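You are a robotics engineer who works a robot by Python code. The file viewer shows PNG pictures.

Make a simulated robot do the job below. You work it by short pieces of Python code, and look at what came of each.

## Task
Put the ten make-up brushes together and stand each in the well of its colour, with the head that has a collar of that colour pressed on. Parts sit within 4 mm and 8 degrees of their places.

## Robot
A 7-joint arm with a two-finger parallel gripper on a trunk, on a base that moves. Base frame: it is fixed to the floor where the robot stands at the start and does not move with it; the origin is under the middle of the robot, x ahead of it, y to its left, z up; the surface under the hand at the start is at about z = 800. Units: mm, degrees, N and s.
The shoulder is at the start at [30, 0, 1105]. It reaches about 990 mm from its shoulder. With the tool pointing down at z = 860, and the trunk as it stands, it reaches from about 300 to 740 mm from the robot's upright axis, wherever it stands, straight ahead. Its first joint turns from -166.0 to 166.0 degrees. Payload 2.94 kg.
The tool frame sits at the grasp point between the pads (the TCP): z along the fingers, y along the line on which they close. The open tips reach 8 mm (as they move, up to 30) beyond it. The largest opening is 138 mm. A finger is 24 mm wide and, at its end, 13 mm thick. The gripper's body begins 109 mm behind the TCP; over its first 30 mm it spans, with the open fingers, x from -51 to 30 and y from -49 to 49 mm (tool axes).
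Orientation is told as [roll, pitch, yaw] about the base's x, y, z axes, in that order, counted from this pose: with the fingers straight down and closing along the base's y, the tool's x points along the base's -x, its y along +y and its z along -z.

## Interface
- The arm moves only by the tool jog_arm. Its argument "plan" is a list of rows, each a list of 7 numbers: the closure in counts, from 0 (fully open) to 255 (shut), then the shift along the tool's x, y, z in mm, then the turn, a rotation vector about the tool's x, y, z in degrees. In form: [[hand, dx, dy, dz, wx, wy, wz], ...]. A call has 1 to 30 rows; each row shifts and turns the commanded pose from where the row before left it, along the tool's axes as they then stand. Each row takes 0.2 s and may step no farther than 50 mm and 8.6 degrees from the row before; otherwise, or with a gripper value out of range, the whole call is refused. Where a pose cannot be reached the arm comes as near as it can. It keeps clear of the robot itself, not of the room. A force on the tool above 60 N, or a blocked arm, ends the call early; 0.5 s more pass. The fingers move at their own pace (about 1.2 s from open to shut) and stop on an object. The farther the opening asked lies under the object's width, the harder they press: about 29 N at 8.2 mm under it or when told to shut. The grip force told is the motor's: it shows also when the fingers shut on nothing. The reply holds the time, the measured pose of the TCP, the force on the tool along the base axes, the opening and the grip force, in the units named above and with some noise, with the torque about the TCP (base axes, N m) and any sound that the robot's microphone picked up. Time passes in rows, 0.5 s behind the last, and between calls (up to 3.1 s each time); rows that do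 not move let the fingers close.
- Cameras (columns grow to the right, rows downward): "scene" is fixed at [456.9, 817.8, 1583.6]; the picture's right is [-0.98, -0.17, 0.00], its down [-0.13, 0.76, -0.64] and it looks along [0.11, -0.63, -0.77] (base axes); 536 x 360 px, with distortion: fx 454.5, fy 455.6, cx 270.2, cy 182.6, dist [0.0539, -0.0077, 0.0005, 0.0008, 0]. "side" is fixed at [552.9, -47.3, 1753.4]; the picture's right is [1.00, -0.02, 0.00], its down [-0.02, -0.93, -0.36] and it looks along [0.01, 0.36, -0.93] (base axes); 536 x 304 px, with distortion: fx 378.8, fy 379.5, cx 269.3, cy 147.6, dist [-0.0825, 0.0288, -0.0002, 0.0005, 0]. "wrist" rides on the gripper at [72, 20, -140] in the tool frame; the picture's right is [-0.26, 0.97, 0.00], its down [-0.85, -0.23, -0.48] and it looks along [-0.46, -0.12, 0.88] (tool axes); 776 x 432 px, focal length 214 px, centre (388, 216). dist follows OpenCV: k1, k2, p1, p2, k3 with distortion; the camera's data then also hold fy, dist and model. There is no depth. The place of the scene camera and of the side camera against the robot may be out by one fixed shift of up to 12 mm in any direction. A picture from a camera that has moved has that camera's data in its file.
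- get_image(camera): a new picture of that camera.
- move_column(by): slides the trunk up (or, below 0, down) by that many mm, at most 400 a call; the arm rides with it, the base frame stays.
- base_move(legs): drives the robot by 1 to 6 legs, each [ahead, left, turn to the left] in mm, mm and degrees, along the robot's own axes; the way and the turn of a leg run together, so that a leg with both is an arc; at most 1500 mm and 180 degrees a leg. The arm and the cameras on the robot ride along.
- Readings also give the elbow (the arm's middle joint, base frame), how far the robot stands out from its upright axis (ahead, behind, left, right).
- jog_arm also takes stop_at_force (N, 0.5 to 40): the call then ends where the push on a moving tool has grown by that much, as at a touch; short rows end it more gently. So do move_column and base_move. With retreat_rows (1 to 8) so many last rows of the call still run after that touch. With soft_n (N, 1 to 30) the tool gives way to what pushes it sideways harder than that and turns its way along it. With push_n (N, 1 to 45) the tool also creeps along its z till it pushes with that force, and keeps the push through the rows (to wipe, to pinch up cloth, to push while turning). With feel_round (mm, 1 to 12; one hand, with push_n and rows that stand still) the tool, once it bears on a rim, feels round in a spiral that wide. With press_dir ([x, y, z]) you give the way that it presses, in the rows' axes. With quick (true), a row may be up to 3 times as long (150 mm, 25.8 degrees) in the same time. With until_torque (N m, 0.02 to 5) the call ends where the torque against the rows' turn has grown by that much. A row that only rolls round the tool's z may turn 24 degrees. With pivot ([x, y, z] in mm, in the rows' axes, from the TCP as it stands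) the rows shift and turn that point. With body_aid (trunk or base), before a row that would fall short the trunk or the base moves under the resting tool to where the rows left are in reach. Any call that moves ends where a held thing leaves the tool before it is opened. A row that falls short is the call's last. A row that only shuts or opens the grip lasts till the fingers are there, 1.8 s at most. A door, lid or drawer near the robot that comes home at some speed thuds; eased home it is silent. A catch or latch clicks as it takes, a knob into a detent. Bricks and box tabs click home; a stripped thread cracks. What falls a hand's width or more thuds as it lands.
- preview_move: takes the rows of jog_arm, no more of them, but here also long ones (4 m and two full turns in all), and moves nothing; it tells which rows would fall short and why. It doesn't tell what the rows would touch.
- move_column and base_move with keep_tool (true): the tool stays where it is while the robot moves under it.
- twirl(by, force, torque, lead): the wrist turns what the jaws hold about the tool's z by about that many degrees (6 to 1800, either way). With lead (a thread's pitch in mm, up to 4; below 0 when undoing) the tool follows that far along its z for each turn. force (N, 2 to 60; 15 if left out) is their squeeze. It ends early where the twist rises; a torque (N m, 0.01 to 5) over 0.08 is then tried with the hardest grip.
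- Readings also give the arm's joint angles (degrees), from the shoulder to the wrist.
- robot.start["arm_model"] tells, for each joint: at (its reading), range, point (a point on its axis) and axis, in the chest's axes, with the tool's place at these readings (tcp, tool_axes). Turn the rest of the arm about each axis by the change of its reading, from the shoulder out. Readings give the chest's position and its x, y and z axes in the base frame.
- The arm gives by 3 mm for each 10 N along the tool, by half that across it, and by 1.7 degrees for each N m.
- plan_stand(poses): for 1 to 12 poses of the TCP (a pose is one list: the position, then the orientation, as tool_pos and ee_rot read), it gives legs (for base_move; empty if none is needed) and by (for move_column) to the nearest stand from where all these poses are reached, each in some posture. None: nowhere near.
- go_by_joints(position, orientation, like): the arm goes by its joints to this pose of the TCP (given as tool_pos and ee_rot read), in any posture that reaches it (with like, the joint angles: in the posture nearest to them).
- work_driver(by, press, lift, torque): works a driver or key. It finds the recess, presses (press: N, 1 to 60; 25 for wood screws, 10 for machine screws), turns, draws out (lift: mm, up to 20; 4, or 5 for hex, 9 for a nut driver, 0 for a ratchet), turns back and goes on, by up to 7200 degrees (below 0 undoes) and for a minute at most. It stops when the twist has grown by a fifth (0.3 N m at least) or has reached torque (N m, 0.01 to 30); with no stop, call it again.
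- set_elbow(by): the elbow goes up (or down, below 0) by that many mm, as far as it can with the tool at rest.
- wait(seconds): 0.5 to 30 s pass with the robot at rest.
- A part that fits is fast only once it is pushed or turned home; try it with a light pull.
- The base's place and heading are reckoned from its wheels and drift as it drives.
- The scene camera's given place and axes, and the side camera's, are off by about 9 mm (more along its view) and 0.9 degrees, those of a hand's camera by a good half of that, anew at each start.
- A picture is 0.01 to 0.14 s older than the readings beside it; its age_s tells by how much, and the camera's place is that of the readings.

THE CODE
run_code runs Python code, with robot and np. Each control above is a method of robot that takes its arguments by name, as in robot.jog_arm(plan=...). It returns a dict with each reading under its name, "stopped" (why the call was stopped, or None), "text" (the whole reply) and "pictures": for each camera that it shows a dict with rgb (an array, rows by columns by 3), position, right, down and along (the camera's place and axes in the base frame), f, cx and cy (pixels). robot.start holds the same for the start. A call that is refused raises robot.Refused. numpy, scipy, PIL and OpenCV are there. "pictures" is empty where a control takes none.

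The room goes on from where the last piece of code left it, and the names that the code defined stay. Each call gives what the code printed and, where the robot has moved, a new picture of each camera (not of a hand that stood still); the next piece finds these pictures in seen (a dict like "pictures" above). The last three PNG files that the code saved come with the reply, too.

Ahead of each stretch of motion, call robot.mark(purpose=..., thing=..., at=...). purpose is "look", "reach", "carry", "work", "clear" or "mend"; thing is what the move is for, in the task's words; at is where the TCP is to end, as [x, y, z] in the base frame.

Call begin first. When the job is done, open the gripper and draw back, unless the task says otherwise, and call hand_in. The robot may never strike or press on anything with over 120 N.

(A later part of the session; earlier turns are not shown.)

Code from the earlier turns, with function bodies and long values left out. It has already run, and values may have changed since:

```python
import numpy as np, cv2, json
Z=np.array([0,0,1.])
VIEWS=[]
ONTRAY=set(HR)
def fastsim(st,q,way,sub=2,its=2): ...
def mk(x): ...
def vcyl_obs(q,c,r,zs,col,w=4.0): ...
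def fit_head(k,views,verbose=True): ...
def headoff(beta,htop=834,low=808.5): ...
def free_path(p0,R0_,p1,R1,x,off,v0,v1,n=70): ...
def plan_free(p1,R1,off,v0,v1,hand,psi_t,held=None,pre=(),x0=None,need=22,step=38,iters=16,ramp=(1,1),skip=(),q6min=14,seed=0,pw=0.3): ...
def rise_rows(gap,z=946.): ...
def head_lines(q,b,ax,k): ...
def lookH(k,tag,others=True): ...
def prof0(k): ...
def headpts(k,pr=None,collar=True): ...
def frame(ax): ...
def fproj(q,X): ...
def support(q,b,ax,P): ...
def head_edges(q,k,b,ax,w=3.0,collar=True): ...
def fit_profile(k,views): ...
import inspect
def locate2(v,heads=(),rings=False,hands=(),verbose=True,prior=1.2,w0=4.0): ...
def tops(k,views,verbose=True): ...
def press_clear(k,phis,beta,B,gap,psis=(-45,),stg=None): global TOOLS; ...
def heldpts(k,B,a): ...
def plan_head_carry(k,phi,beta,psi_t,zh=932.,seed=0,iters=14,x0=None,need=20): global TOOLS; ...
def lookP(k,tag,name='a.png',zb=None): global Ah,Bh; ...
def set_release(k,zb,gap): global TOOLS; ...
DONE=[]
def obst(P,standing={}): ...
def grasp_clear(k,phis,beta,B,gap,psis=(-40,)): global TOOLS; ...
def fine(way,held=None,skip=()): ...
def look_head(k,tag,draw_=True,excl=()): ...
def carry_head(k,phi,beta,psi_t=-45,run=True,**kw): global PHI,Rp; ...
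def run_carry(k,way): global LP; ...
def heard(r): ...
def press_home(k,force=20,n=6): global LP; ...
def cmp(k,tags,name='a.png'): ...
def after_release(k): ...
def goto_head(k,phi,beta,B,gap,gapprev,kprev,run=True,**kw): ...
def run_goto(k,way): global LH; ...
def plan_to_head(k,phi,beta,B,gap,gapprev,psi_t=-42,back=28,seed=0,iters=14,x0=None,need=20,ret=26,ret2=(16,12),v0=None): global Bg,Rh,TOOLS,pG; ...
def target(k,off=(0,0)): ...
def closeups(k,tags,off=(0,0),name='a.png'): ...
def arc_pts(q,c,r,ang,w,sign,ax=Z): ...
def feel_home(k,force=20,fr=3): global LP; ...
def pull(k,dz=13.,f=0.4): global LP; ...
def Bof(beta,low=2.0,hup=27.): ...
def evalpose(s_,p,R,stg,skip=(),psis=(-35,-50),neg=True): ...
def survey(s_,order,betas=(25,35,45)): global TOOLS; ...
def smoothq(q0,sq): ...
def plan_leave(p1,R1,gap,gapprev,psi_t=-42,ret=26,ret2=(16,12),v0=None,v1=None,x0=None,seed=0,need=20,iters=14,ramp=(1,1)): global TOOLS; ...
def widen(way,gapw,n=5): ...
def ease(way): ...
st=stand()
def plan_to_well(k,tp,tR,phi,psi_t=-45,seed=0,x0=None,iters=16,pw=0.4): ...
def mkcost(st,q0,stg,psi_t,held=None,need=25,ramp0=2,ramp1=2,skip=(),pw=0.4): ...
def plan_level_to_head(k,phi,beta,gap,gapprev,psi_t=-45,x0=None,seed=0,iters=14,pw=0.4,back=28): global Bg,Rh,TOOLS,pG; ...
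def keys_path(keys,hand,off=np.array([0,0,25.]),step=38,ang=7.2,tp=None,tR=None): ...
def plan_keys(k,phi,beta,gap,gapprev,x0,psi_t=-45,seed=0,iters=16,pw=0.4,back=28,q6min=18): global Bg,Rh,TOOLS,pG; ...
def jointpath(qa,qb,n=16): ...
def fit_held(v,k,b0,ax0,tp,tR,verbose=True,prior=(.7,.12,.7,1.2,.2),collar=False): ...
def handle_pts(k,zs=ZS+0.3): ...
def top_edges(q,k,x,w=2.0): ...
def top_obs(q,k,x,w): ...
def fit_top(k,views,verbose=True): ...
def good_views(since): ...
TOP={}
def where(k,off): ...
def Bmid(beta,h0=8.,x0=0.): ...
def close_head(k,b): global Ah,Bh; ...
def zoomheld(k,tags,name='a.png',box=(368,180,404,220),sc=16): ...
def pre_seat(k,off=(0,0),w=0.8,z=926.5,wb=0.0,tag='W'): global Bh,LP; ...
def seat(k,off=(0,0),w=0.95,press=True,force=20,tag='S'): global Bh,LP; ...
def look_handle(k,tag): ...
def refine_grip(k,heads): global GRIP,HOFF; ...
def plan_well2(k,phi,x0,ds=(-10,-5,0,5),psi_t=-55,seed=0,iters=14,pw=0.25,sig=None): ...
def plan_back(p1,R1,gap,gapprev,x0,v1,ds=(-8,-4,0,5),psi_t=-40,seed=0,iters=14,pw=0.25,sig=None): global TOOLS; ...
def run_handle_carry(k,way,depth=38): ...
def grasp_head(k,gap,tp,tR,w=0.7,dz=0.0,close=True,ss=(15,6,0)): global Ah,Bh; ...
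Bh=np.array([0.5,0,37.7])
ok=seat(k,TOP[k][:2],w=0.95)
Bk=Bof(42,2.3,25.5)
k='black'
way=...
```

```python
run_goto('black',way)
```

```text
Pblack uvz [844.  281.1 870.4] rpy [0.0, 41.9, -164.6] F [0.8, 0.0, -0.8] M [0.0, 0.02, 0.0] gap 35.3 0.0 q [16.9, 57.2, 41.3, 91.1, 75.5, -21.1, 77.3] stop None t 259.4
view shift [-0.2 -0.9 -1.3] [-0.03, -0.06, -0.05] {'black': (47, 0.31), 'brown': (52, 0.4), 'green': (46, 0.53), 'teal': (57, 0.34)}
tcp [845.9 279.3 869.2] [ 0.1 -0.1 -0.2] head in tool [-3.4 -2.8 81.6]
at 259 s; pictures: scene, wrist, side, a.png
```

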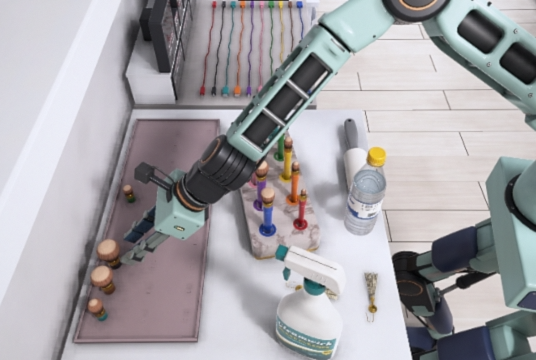

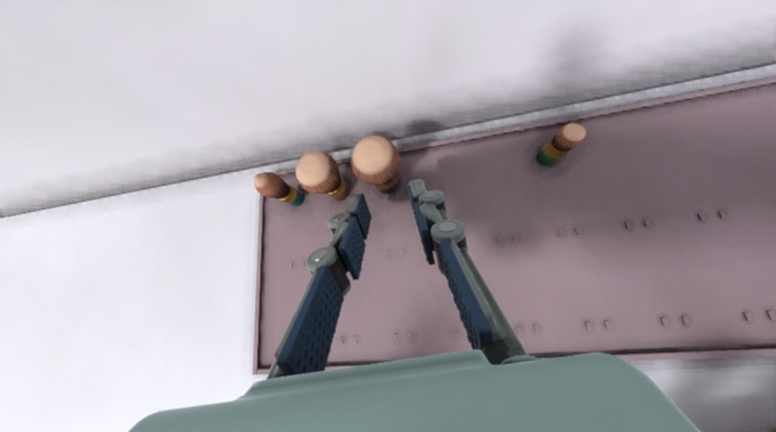

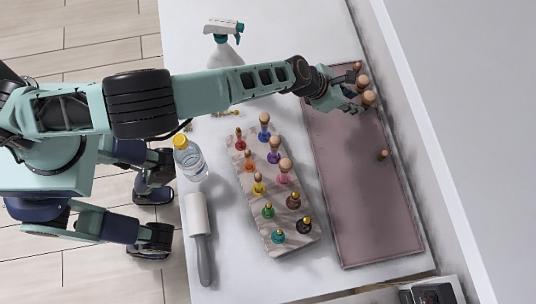

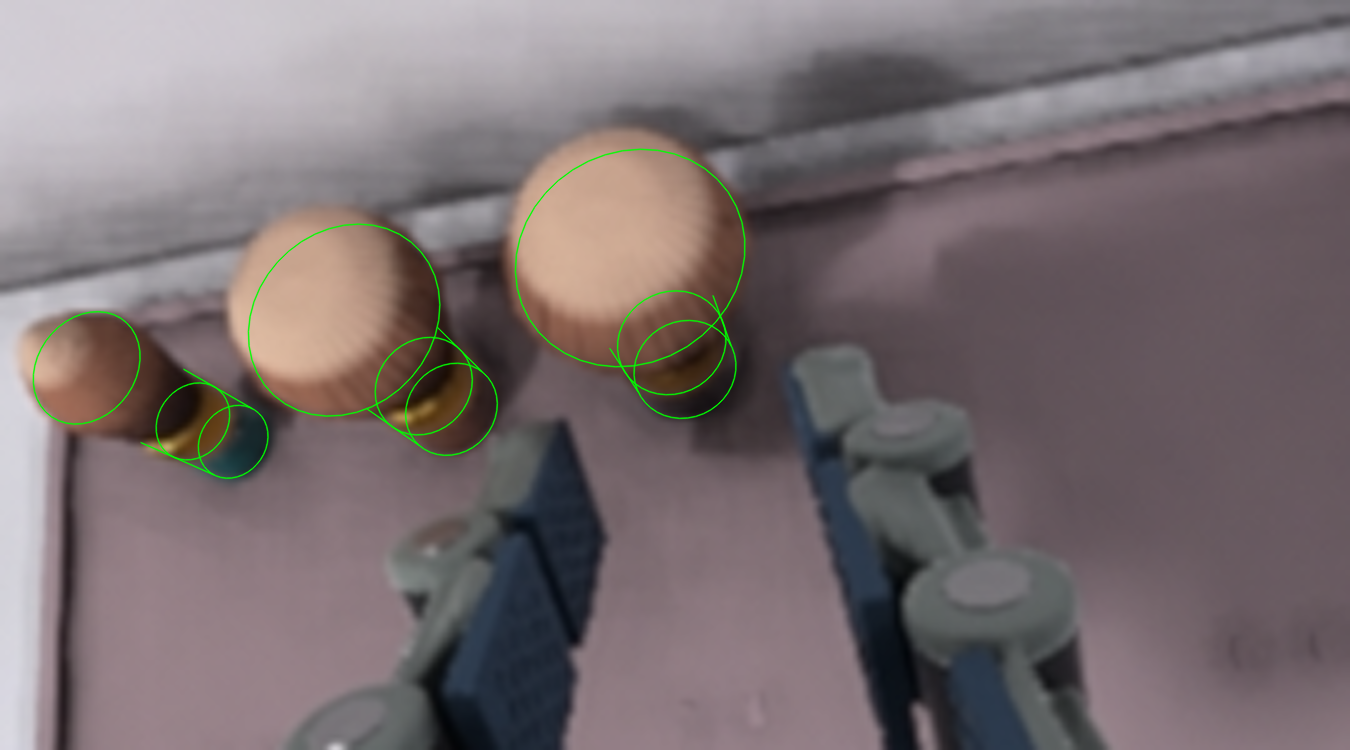

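```python
ok=grasp_head('black',34,*LH,w=0.7,ss=(28,14,5,0));print(ok)
if ok: way=carry_head('black',-3,42,psi_t=-50,x0=[0,-20,50,10,-20,50,0,0,0,0,0],zh=935.,run=False)
```

```text
meas-est [-1.4 -3.  -0.5] [-0.1  0.1  0.2]
in uvz [873.9 286.5 840.3] rpy [0.0, 41.8, -165.1] F [0.9, -0.3, -0.7] M [0.02, 0.01, 0.01] gap 34.5 0.0 q [13.1, 63.4, 39.6, 82.6, 78.1, -21.0, 73.2] stop None t 261.5
view shift [ 0.6 -0.8 -0.7] [-0.01, -0.06, -0.03] {'black': (42, 0.44), 'brown': (41, 0.6), 'green': (35, 0.49), 'teal': (47, 0.44)}
tcp [875.9 285.4 838.3] [-0.2 -0.   0.1] head in tool [-5.4  0.5 38.2]
   meas-est [ 0.7  0.7 -0.2] [-0.1 -0.  -0.2]
close uvz [874.4 286.3 840.5] rpy [0.0, 41.8, -165.1] F [0.9, 0.1, -0.4] M [-0.03, 0.0, 0.05] gap 24.9 29.0 q [13.1, 63.4, 39.6, 82.4, 78.3, -21.0, 72.9] stop None t 262.3
['mean force: [-0.22, 0.28, -0.03]']
held [-5.3  0.1 37.8] tilt [1.1 0.2] n 37 res 0.3
Bh [-5.3  0.1 37.8] 2RC 22
True
cost 57.5 [ -9.2 -19.9  45.  -21.4 -27.6  28.7  11.5   0.6  -6.5  -0.1  -0. ]
0 [870.6 278.  873.5] w [ 688.  261. 1075.] [ 15.  60.  41.  85.  83. -21.  70.] psi -35 dq 5.0 17 h_brown/tool (28.2, 'h_brown') err 0.0
3 [812.3 199.3 924.8] w [ 626.  178. 1122.] [ 30.  48.  44.  99.  84. -14.  75.] psi -31 dq 5.0 50 s_purple/tool (84.4, 'tray') err 0.0
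6 [743.6 116.4 954.1] w [ 555.   94. 1149.] [ 48.  41.  48. 109.  97.  -6.  63.] psi -30 dq 9.0 29 s_pink/tool (99.5, 's_pink') err 0.0
9 [670.5  34.  972.9] w [ 485.   24. 1171.] [ 73.  45.  66. 115. 107. -14.  38.] psi -41 dq 8.0 30 s_black/tool (39.4, 's_brown') err 0.0
11 [631.7  -9.7 966.6] w [ 450.   -0. 1169.] [ 79.  43.  66. 118. 103. -14.  31.] psi -40 dq 4.0 13 s_black/tool (7.7, 's_black') err 0.0
12 [(9, -40, -14, 108, 82), (9, -39, -13, 108, 83), (10, -39, -13, 108, 84)] [17. 45. 66. 50. 41. 22. 29. 37. 30. 30. 22. 13.] [ 28.  54.  71.  84.  96. 106.  99.  78.  59.  39.  21.   8.]
[[892.0, 280.0, 842.0], [875.0, 257.0, 865.0], [855.0, 230.0, 881.0], [834.0, 203.0, 894.0], [813.0, 175.0, 905.0], [790.0, 148.0, 915.0], [766.0, 120.0, 923.0], [742.0, 93.0, 930.0], [717.0, 65.0, 936.0], [692.0, 36.0, 942.0], [668.0, 7.0, 946.0], [653.0, -11.0, 935.0]]
[(-0.2, 'H:tray', 0.0, 'smooth'), (4.4, 'tray', 0.0, 'tool', 'smooth'), (5.8, 'H:table', 0.0, 'smooth'), (7.7, 'H:s_black', 12.0, 'raw'), (10.4, 'table', 0.0, 'tool', 'smooth'), (13.3, 's_black', 13.5, 'tool', 'smooth'), (14.3, 'h_brown', 0.5, 'tool', 'smooth'), (14.5, 'H:h_brown', 0.0, 'smooth'), (21.7, 's_pink', 6.6, 'tool', 'smooth'), (27.0, 's_brown', 12.1, 'tool', 'smooth')]
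CHECK []
at 262 s; pictures: scene, wrist, side, b.png
```

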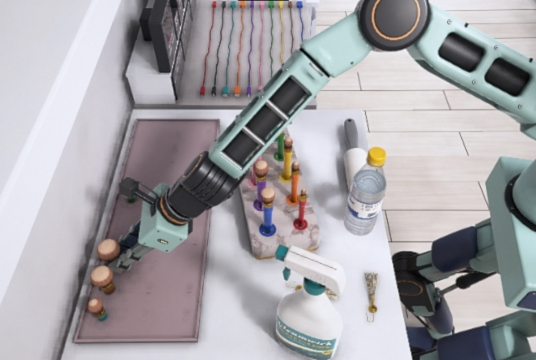

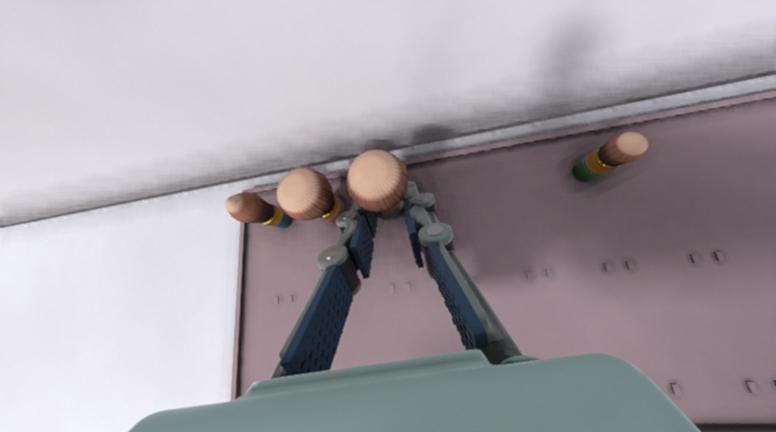

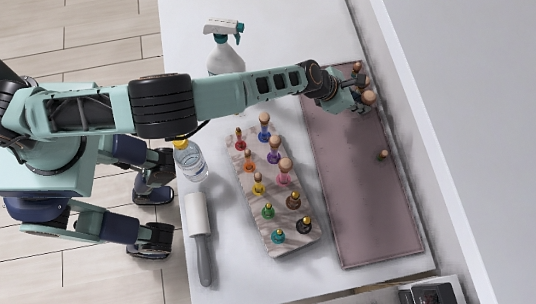

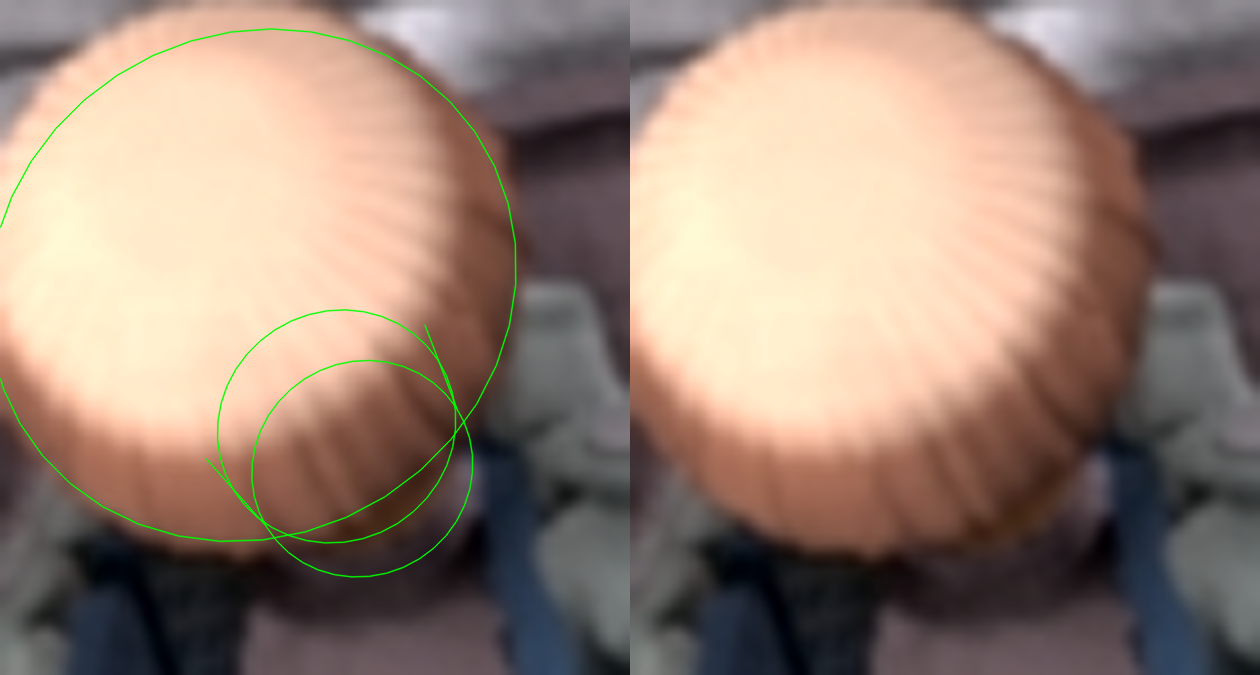

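```python
_mkcost2=mkcost
Q6=(12,19)
def mkcost(st,q0,stg,psi_t,held=None,**kw):
    c0=_mkcost2(st,q0,stg,psi_t,held,**kw)
    def cost(way):
        if len(way)>28: return 1e4+len(way)
        sq=fastsim(st,q0,way,1,3);return c0(way)+1.5*max(0,Q6[0]+sq[:,5].max())+1.5*max(0,Q6[1]+sq[-1,5])
    return cost
way=carry_head('black',-5,42,psi_t=-50,x0=[0,-20,40,-10,-20,35,0,0,-8,0,0],zh=935.,run=False,iters=18)
```

```text
cost 67.8 [-11.6 -10.6  39.5 -23.1 -27.5  28.2  23.4   5.2 -10.5   0.1   0. ]
0 [870.6 277.8 871.7] w [ 689.  255. 1073.] [ 16.  60.  42.  85.  85. -20.  70.] psi -36 dq 7.0 17 h_brown/tool (28.8, 'h_brown') err 0.0
3 [814.2 206.6 916.6] w [ 631.  158. 1112.] [ 35.  54.  49.  97.  97. -12.  71.] psi -38 dq 7.0 46 s_purple/tool (76.4, 'tray') err 0.0
6 [746.3 123.3 949.1] w [ 564.   75. 1145.] [ 57.  53.  63. 106. 108. -16.  54.] psi -46 dq 7.0 26 s_pink/tool (102.2, 's_pink') err 0.0
9 [676.5  38.1 971.2] w [ 496.    6. 1172.] [ 76.  55.  74. 112. 113. -23.  37.] psi -53 dq 6.0 35 s_black/tool (41.9, 's_brown') err 0.0
12 [631.8  -8.9 966.6] w [ 450.    7. 1169.] [ 79.  44.  67. 119.  95. -15.  41.] psi -40 dq 10.0 13 s_black/tool (7.7, 's_black') err 0.0
13 [(10, -41, -16, 112, 84), (10, -40, -15, 113, 85), (10, -39, -14, 114, 86)] [17. 39. 62. 45. 31. 22. 26. 41. 37. 35. 17. 24. 13.] [ 29.  49.  64.  76.  88.  99. 102.  82.  64.  42.  26.  20.   8.]
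[[892.0, 281.0, 840.0], [877.0, 264.0, 858.0], [858.0, 241.0, 873.0], [836.0, 215.0, 886.0], [813.0, 188.0, 898.0], [791.0, 161.0, 909.0], [768.0, 132.0, 919.0], [745.0, 103.0, 927.0], [722.0, 74.0, 934.0], [698.0, 44.0, 940.0], [676.0, 17.0, 945.0], [660.0, -3.0, 948.0], [653.0, -11.0, 935.0]]
[(-0.2, 'H:tray', 0.0, 'smooth'), (4.4, 'tray', 0.0, 'tool', 'smooth'), (5.8, 'H:table', 0.0, 'smooth'), (7.7, 'H:s_black', 13.0, 'raw'), (10.4, 'table', 0.0, 'tool', 'smooth'), (13.3, 's_black', 13.0, 'tool', 'raw'), (14.4, 'h_brown', 0.5, 'tool', 'smooth'), (14.5, 'H:h_brown', 0.0, 'smooth'), (19.1, 's_pink', 6.9, 'tool', 'smooth')]
CHECK []
at 262 s; pictures: none, as the robot has not moved
```

```python
Q6=(8,17)
way=carry_head('black',-9,42,psi_t=-42,x0=[-8,-18,42,-20,-27,28,10,0,-6,0,0],zh=935.,run=True,iters=14)
```

```text
cost 94.8 [  7.2  -6.5  46.8 -34.  -39.2  53.4   1.9  -3.8   7.   -0.1  -0. ]
0 [871.8 279.3 872.2] w [ 689.  262. 1073.] [ 15.  60.  41.  85.  83. -21.  69.] psi -34 dq 4.0 15 h_brown/tool (25.6, 'h_brown') err 0.0
3 [821.3 205.7 927.5] w [ 632.  184. 1122.] [ 28.  49.  43.  98.  82. -13.  68.] psi -30 dq 5.0 58 s_purple/tool (86.7, 'wall') err 0.0
6 [757.5 130.9 967.2] w [ 564.  107. 1157.] [ 42.  39.  44. 108.  95.  -3.  53.] psi -26 dq 12.0 40 s_pink/tool (114.9, 's_pink') err 0.0
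9 [686.   57.1 992.6] w [ 491.   41. 1182.] [ 71.  42.  66. 116. 107. -10.  30.] psi -39 dq 8.0 36 s_pink/tool (63.6, 's_brown') err 0.0
12 [632.   -7.5 966.6] w [ 452.   21. 1169.] [ 61.  28.  42. 121. 102.   1.  49.] psi -19 dq 22.0 13 s_black/tool (7.7, 's_black') err 0.0
13 [(21, -19, 0, 108, 82), (21, -19, 1, 108, 82), (14, -11, 8, 93, 79)] [15. 40. 72. 58. 49. 34. 40. 51. 41. 36. 42. 35. 13.] [ 26.  50.  68.  87.  96. 111. 115.  92.  74.  64.  50.  31.   8.]
[[893.0, 281.0, 841.0], [879.0, 260.0, 865.0], [862.0, 234.0, 882.0], [844.0, 208.0, 897.0], [824.0, 183.0, 911.0], [803.0, 158.0, 924.0], [781.0, 134.0, 937.0], [757.0, 110.0, 948.0], [733.0, 85.0, 957.0], [709.0, 59.0, 963.0], [686.0, 31.0, 964.0], [663.0, 2.0, 958.0], [653.0, -11.0, 935.0]]
[(-0.2, 'H:tray', 0.0, 'smooth'), (4.4, 'tray', 0.0, 'tool', 'smooth'), (5.8, 'H:table', 0.0, 'smooth'), (8.2, 'H:s_black', 13.8, 'smooth'), (10.4, 'table', 0.0, 'tool', 'smooth'), (13.2, 's_black', 13.6, 'tool', 'smooth'), (14.2, 'h_brown', 0.5, 'tool', 'smooth'), (14.5, 'H:h_brown', 0.0, 'smooth'), (25.6, 's_brown', 12.6, 'tool', 'raw')]
CHECK []
at 262 s; pictures: none, as the robot has not moved
```

```python
Q6=(10,17)
way=carry_head('black',-8,42,psi_t=-42,x0=[-11.6,-10.6,39.5,-23.1,-27.5,28.2,21,6,-10.5,0.08,0],zh=935.,run=False,iters=12,seed=2)
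```

```text
cost 74.9 [-19.6 -10.1  46.7 -36.  -39.7  36.   22.    4.4  -9.9   0.1  -0. ]
0 [870.8 279.  871.9] w [ 689.  258. 1073.] [ 16.  60.  42.  85.  84. -20.  71.] psi -35 dq 6.0 16 h_brown/tool (27.6, 'h_brown') err 0.0
3 [811.6 212.5 921.2] w [ 628.  171. 1117.] [ 33.  51.  47.  98.  91. -12.  78.] psi -35 dq 6.0 48 s_purple/tool (81.0, 'tray') err 0.0
6 [746.3 134.5 954.1] w [ 563.   92. 1150.] [ 54.  49.  60. 108. 105. -14.  60.] psi -41 dq 8.0 26 s_pink/tool (102.6, 's_pink') err 0.0
9 [683.   50.9 975.3] w [ 501.   16. 1174.] [ 74.  54.  74. 112. 113. -22.  41.] psi -52 dq 6.0 38 s_pink/tool (49.4, 's_brown') err 0.0
12 [636.3  -4.2 980.6] w [ 457.    9. 1184.] [ 80.  44.  71. 118. 103. -18.  40.] psi -42 dq 6.0 25 s_black/tool (21.4, 's_black') err 0.0
13 [631.9  -7.8 966.6] w [ 452.   17. 1169.] [ 76.  39.  63. 120.  89. -13.  53.] psi -35 dq 14.0 13 s_black/tool (7.7, 's_black') err 0.0
14 [(14, -35, -13, 113, 83), (14, -34, -12, 114, 84), (14, -33, -11, 114, 85)] [16. 39. 66. 48. 35. 22. 26. 38. 39. 38. 22. 21. 25. 13.] [ 28.  50.  68.  81.  93. 104. 103.  82.  70.  49.  37.  23.  21.   8.]
[[892.0, 282.0, 840.0], [876.0, 265.0, 861.0], [855.0, 244.0, 877.0], [833.0, 220.0, 891.0], [811.0, 195.0, 902.0], [789.0, 169.0, 914.0], [768.0, 142.0, 924.0], [747.0, 115.0, 932.0], [726.0, 86.0, 939.0], [704.0, 58.0, 944.0], [682.0, 28.0, 947.0], [667.0, 8.0, 948.0], [657.0, -5.0, 949.0], [653.0, -11.0, 935.0]]
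[(-0.2, 'H:tray', 0.0, 'smooth'), (4.4, 'tray', 0.0, 'tool', 'smooth'), (5.8, 'H:table', 0.0, 'smooth'), (7.7, 'H:s_black', 14.0, 'raw'), (10.4, 'table', 0.0, 'tool', 'smooth'), (13.3, 's_black', 14.0, 'tool', 'raw'), (14.2, 'h_brown', 0.1, 'tool', 'raw'), (14.5, 'H:h_brown', 0.0, 'smooth'), (19.9, 's_pink', 6.4, 'tool', 'raw')]
CHECK []
at 262 s; pictures: none, as the robot has not moved
```

```python
print(k, Bh, ONTRAY, DONE if not isinstance(DONE,dict) else list(DONE))
print({kk:(np.round(st[kk],1) if not isinstance(st[kk],(str,dict,type(None))) else None) for kk in st if kk not in('pictures','text')})
import inspect
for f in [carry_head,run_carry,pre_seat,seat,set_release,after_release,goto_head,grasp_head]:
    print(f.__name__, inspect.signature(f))
print(Q6)
way=carry_head('black',-5,42,psi_t=-50,x0=[-11.6,-10.6,39.5,-23.1,-27.5,28.2,23.4,5.2,-10.5,0.1,0],zh=935.,run=False)
```

```text
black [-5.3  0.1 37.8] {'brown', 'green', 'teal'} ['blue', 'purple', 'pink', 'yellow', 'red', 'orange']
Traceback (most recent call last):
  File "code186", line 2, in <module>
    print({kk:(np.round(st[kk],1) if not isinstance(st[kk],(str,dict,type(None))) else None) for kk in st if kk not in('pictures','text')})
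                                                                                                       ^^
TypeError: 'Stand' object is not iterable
at 262 s; pictures: none, as the robot has not moved
```

```python
import inspect
print(Q6)
way=carry_head('black',-5,42,psi_t=-50,x0=[-11.6,-10.6,39.5,-23.1,-27.5,28.2,23.4,5.2,-10.5,0.1,0],zh=935.,run=False)
```

```text
(10, 17)
cost 62.7 [-14.  -13.2  43.9 -15.9 -16.7  33.7  26.4   4.7  -9.5   0.1   0. ]
0 [870.8 277.8 871.6] w [ 689.  253. 1072.] [ 17.  60.  42.  85.  85. -19.  71.] psi -36 dq 6.0 17 h_brown/tool (28.7, 'h_brown') err 0.0
3 [816.9 209.2 916.3] w [ 631.  151. 1106.] [ 36.  55.  50.  97.  96. -10.  70.] psi -39 dq 8.0 42 s_pink/tool (76.8, 'tray') err 0.0
6 [748.7 126.6 953.6] w [ 562.   67. 1142.] [ 59.  57.  67. 106. 109. -16.  51.] psi -50 dq 7.0 27 s_pink/tool (104.4, 's_pink') err 0.0
9 [677.8  41.1 976.2] w [ 494.    4. 1173.] [ 77.  57.  76. 111. 112. -24.  35.] psi -56 dq 5.0 40 s_pink/tool (45.5, 's_brown') err 0.0
12 [631.8  -8.9 966.6] w [ 450.    7. 1169.] [ 80.  45.  69. 119.  94. -17.  42.] psi -42 dq 10.0 13 s_black/tool (7.7, 's_black') err 0.0
13 [(10, -42, -17, 112, 84), (10, -42, -16, 113, 85), (10, -41, -16, 113, 86)] [17. 38. 61. 42. 27. 21. 27. 44. 40. 40. 20. 24. 13.] [ 29.  49.  63.  77.  89. 102. 104.  84.  70.  45.  30.  21.   8.]
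[[892.0, 281.0, 840.0], [879.0, 266.0, 858.0], [861.0, 245.0, 873.0], [839.0, 219.0, 887.0], [816.0, 192.0, 899.0], [794.0, 165.0, 912.0], [771.0, 137.0, 924.0], [748.0, 108.0, 934.0], [724.0, 79.0, 942.0], [699.0, 48.0, 945.0], [677.0, 19.0, 947.0], [660.0, -2.0, 949.0], [653.0, -11.0, 935.0]]
[(-0.2, 'H:tray', 0.0, 'smooth'), (4.4, 'tray', 0.0, 'tool', 'smooth'), (5.8, 'H:table', 0.0, 'smooth'), (7.7, 'H:s_black', 13.0, 'raw'), (10.4, 'table', 0.0, 'tool', 'smooth'), (13.3, 's_black', 13.0, 'tool', 'raw'), (14.4, 'h_brown', 0.1, 'tool', 'raw'), (14.5, 'H:h_brown', 0.0, 'smooth'), (18.1, 's_pink', 6.9, 'tool', 'smooth')]
CHECK []
at 262 s; pictures: none, as the robot has not moved
```

```python
run_carry('black',way)
TOP['black']=fit_top('black',[v for v in good_views('Rblack') if not(v['tag'].endswith('black') and v['tag'][0]!='R')])
print(TOP['black'])
```

```text
hover uvz [631.3  -8.9 965. ] rpy [-0.1, 41.9, -175.4] F [-0.5, -0.2, -0.1] M [-0.02, 0.03, 0.0] gap 24.6 28.6 q [80.2, 45.3, 68.7, 119.2, 93.6, -16.9, 42.1] stop None t 265.3
rings {'green': 59, 'blue': 37, 'red': 40} shift [ 0.7  0.8 -0. ]
held [-5.5  0.1 37.8] tilt [0.9 0.2] n 41 res 0.35
head bottom [653.3 -11.4 933.2] prior [653.5 -11.3 933.3] well [653.  -10.9 844.3] axis [ -1.3  -0.4 100. ]
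Traceback (most recent call last):
  File "code188", line 2, in <module>
    TOP['black']=fit_top('black',[v for v in good_views('Rblack') if not(v['tag'].endswith('black') and v['tag'][0]!='R')])
                                             ~~~~~~~~~~^^^^^^^^^^
  File "code147", line 32, in good_views
    i0=[i for i,v in enumerate(VIEWS) if v['tag']==since][0]
       ~~~~~~~~~~~~~~~~~~~~~~~~~~~~~~~~~~~~~~~~~~~~~~~~~~^^^
IndexError: list index out of range
at 265 s; pictures: scene, wrist, side, a.png
```

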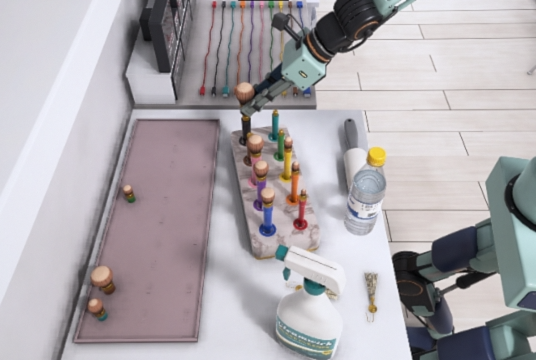

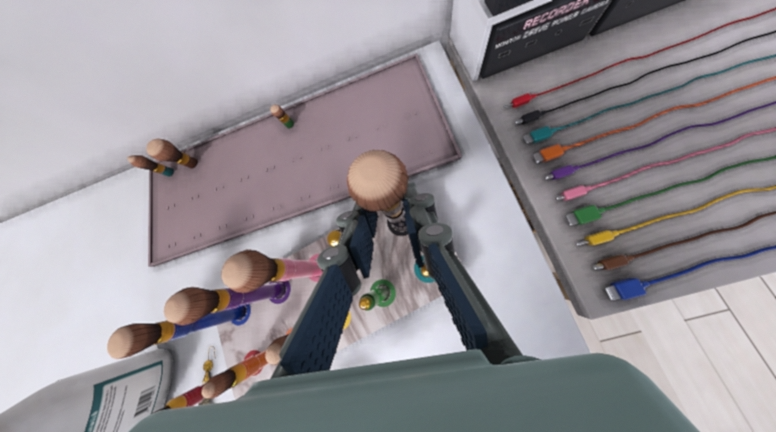

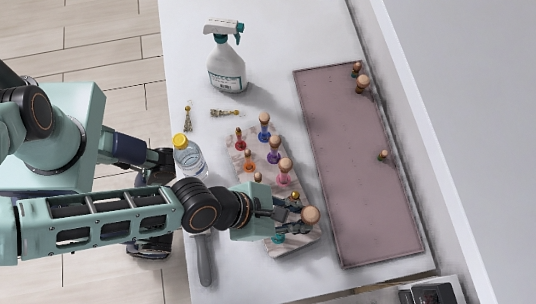

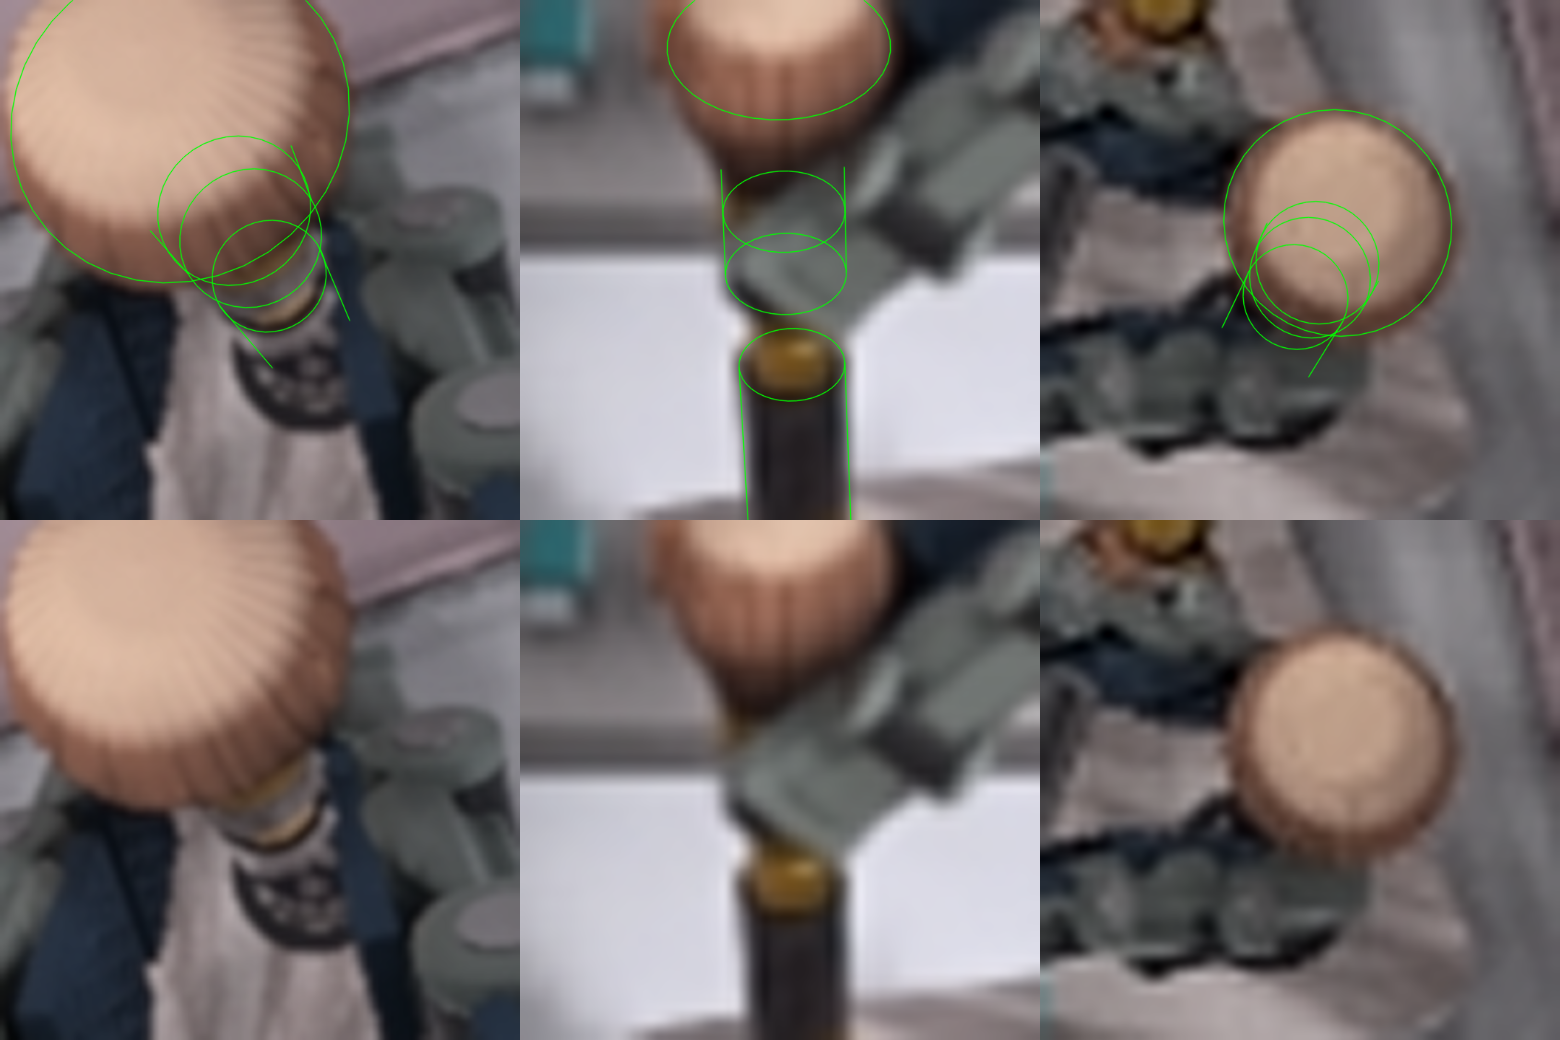

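```python
print([v['tag'] for v in VIEWS][:60])
print(TOP['black'])
pre_seat('black',TOP['black'][:2],w=0.7,z=927)
d=where('black',TOP['black'][:2]); print(d)
```

```text
['start', 'start', 'start', 'stand1', 'M', 'M', 'M', 'N', 'N', 'N', 'G1', 'G1', 'G1c', 'G1c', 'H1', 'H1', 'H1', 'H1i', 'H1i', 'G2', 'Cblue', 'H2', 'H2', 'H2', 'Iblue', 'Rblue', 'Rblue', 'G3', 'G3', 'G3c', 'G3d', 'Cred', 'Cred', 'H3', 'H3', 'H3', 'Ired', 'Ired2', 'Rred', 'Rred', 'Gpurple', 'Cpurple', 'Hpurple', 'Hpurple', 'Hpurple', 'Ipurple', 'Rpurple', 'Rpurple', 'Gorange', 'Corange', 'Horange', 'Horange', 'Horange', 'Iorange', 'Rorange', 'Rorange', 'Gpink', 'Cpink', 'Hpink', 'Hpink']
[-0.4  0.2 -0.8]
   meas-est [ 0.5 -0.4 -1.6] [ 0.1  0.1 -0.3]
near uvz [630.1  -8.5 957.6] rpy [-0.3, 41.7, -175.0] F [0.8, -0.1, -0.1] M [-0.02, -0.01, 0.0] gap 24.6 28.7 q [79.5, 45.6, 67.6, 119.4, 91.8, -16.2, 43.4] stop None t 266.2
rings {'green': 56, 'blue': 36, 'red': 45} shift [ 0.2 -1.4 -0.6]
held [-5.4  0.1 37.6] tilt [1.1 0.3] n 43 res 0.37
head bottom [652.3  -9.4 926.8] prior [652.4  -9.3 926.7] well [653.  -10.9 844.3] axis [ -1.6  -0.7 100. ]
>>> head offset from spigot [-0.2  1.4] z 926.7
[ -0.2   1.4 926.7]
at 266 s; pictures: scene, wrist, side, a.png
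```

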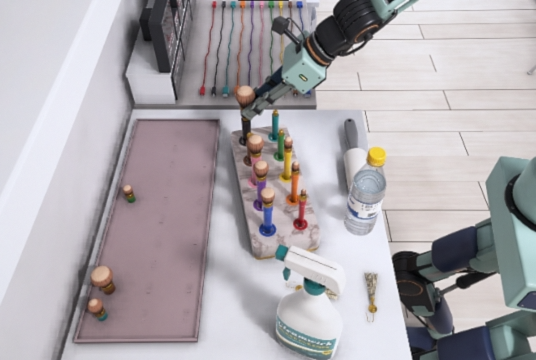

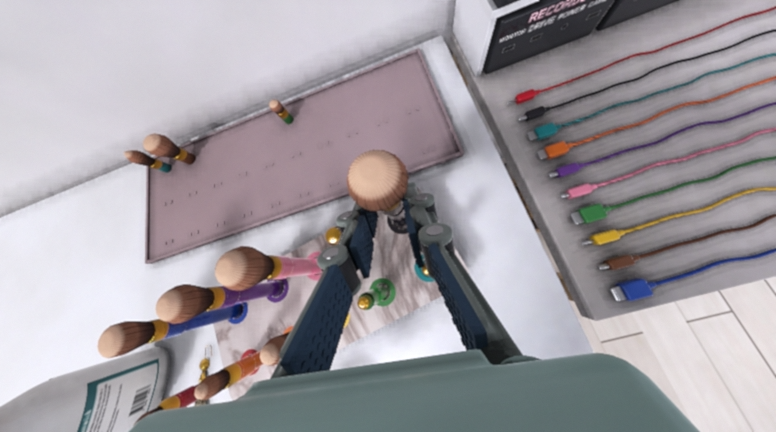

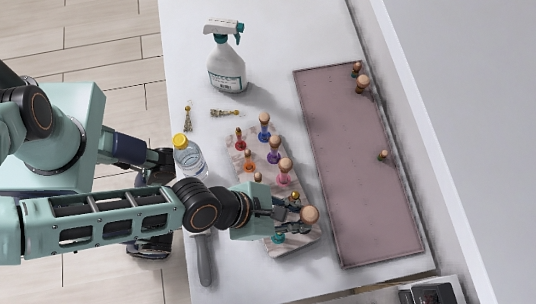

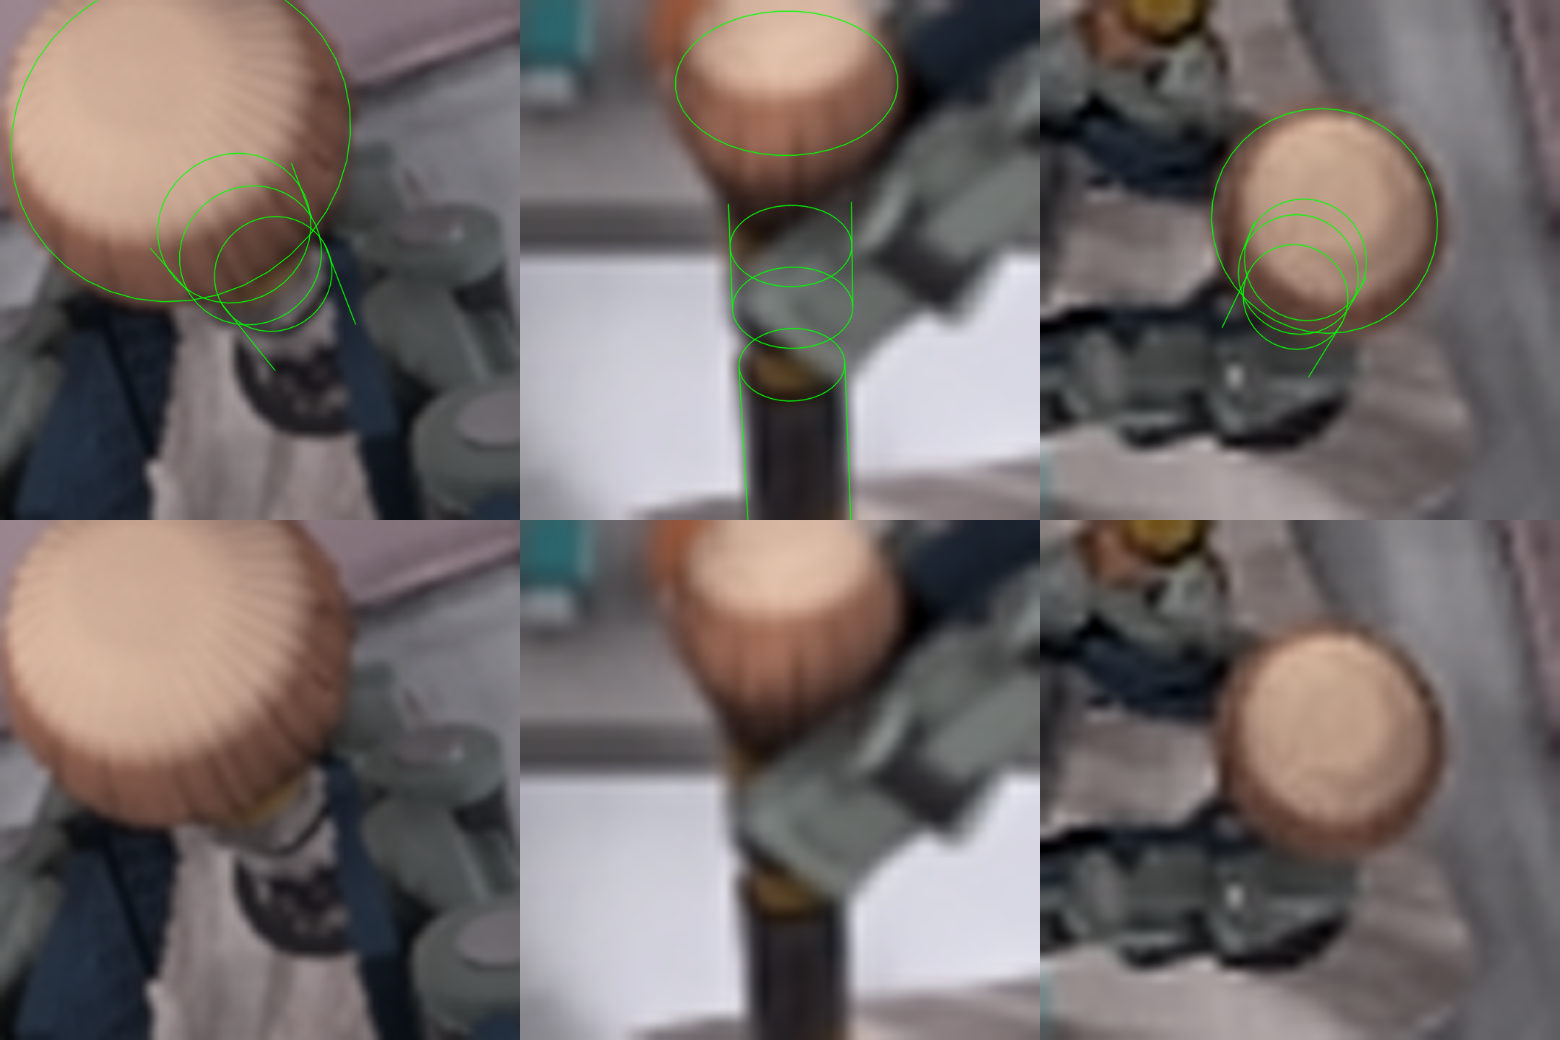

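```python
ok=seat('black',TOP['black'][:2],w=0.85); print(ok)
```

```text
meas-est [-0.1  1.2 -0.2] [0.1 0.2 0.2]
seat uvz [632.3  -6.8 951.1] rpy [-0.3, 42.0, -174.9] F [-0.1, 0.0, -0.1] M [-0.04, -0.01, 0.02] gap 24.6 29.3 q [78.3, 45.5, 65.6, 119.6, 87.8, -14.8, 47.2] stop stopped in row 6: the force on the tool changed by as much as was asked; the commanded pose now lies on the row's line, as far along as the tool got t 267.9
   (stopped; estimate reset to reading)
[]
rings {'green': 55, 'purple': 41, 'blue': 37, 'red': 37} shift [ 0.5 -0.3 -0.8]
held [-5.4  0.1 37.6] tilt [0.9 0.3] n 43 res 0.38
head bottom [652.8 -10.6 919.8] prior [653.  -10.6 919.8] well [653.  -10.9 844.3] axis [ -1.8  -0.5 100. ]
   meas-est [-0.6 -1.9  0.3] [-0.2 -0.1 -0.1]
press uvz [631.6  -9.  945.7] rpy [0.1, 43.3, -174.5] F [-0.3, -1.5, 18.9] M [-0.11, -0.38, -0.02] gap 24.1 28.9 q [78.4, 47.1, 65.3, 120.1, 78.3, -14.8, 54.9] stop None t 269.4
['mean force: [0.05, -0.62, 11.99]', 'heard: snap']
rings {'green': 59, 'purple': 43, 'blue': 36, 'red': 36} shift [-0.2 -1.9 -0.3]
held [-5.1  0.1 37.5] tilt [0.3 0.3] n 43 res 0.38
head bottom [654.7 -10.6 914.3] prior [654.6 -10.5 913.9] well [653.  -10.9 844.3] axis [ -2.7   0.2 100. ]
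   meas-est [ 1.   0.2 -6.3] [-0.4 -1.1  0.2]
pull uvz [632.2  -9.5 949.4] rpy [-0.2, 42.2, -174.8] F [-0.3, -0.1, 0.0] M [-0.06, 0.0, 0.02] gap 24.1 28.7 q [77.9, 44.7, 64.4, 119.7, 86.9, -13.3, 48.4] stop None t 270.5
[]
rings {'green': 59, 'purple': 41, 'blue': 37, 'red': 38} shift [-0.3 -0.6 -0.2]
held [-5.   0.1 37.5] tilt [0.3 0.3] n 43 res 0.4
head bottom [653.3 -11.  918.6] prior [653.3 -11.  918.2] well [653.  -10.9 844.3] axis [ -1.3  -0.6 100. ]
   meas-est [-0.9 -0.7  4.6] [ 0.4  0.8 -0. ]
True
at 271 s; pictures: scene, wrist, side, a.png, b.png
```

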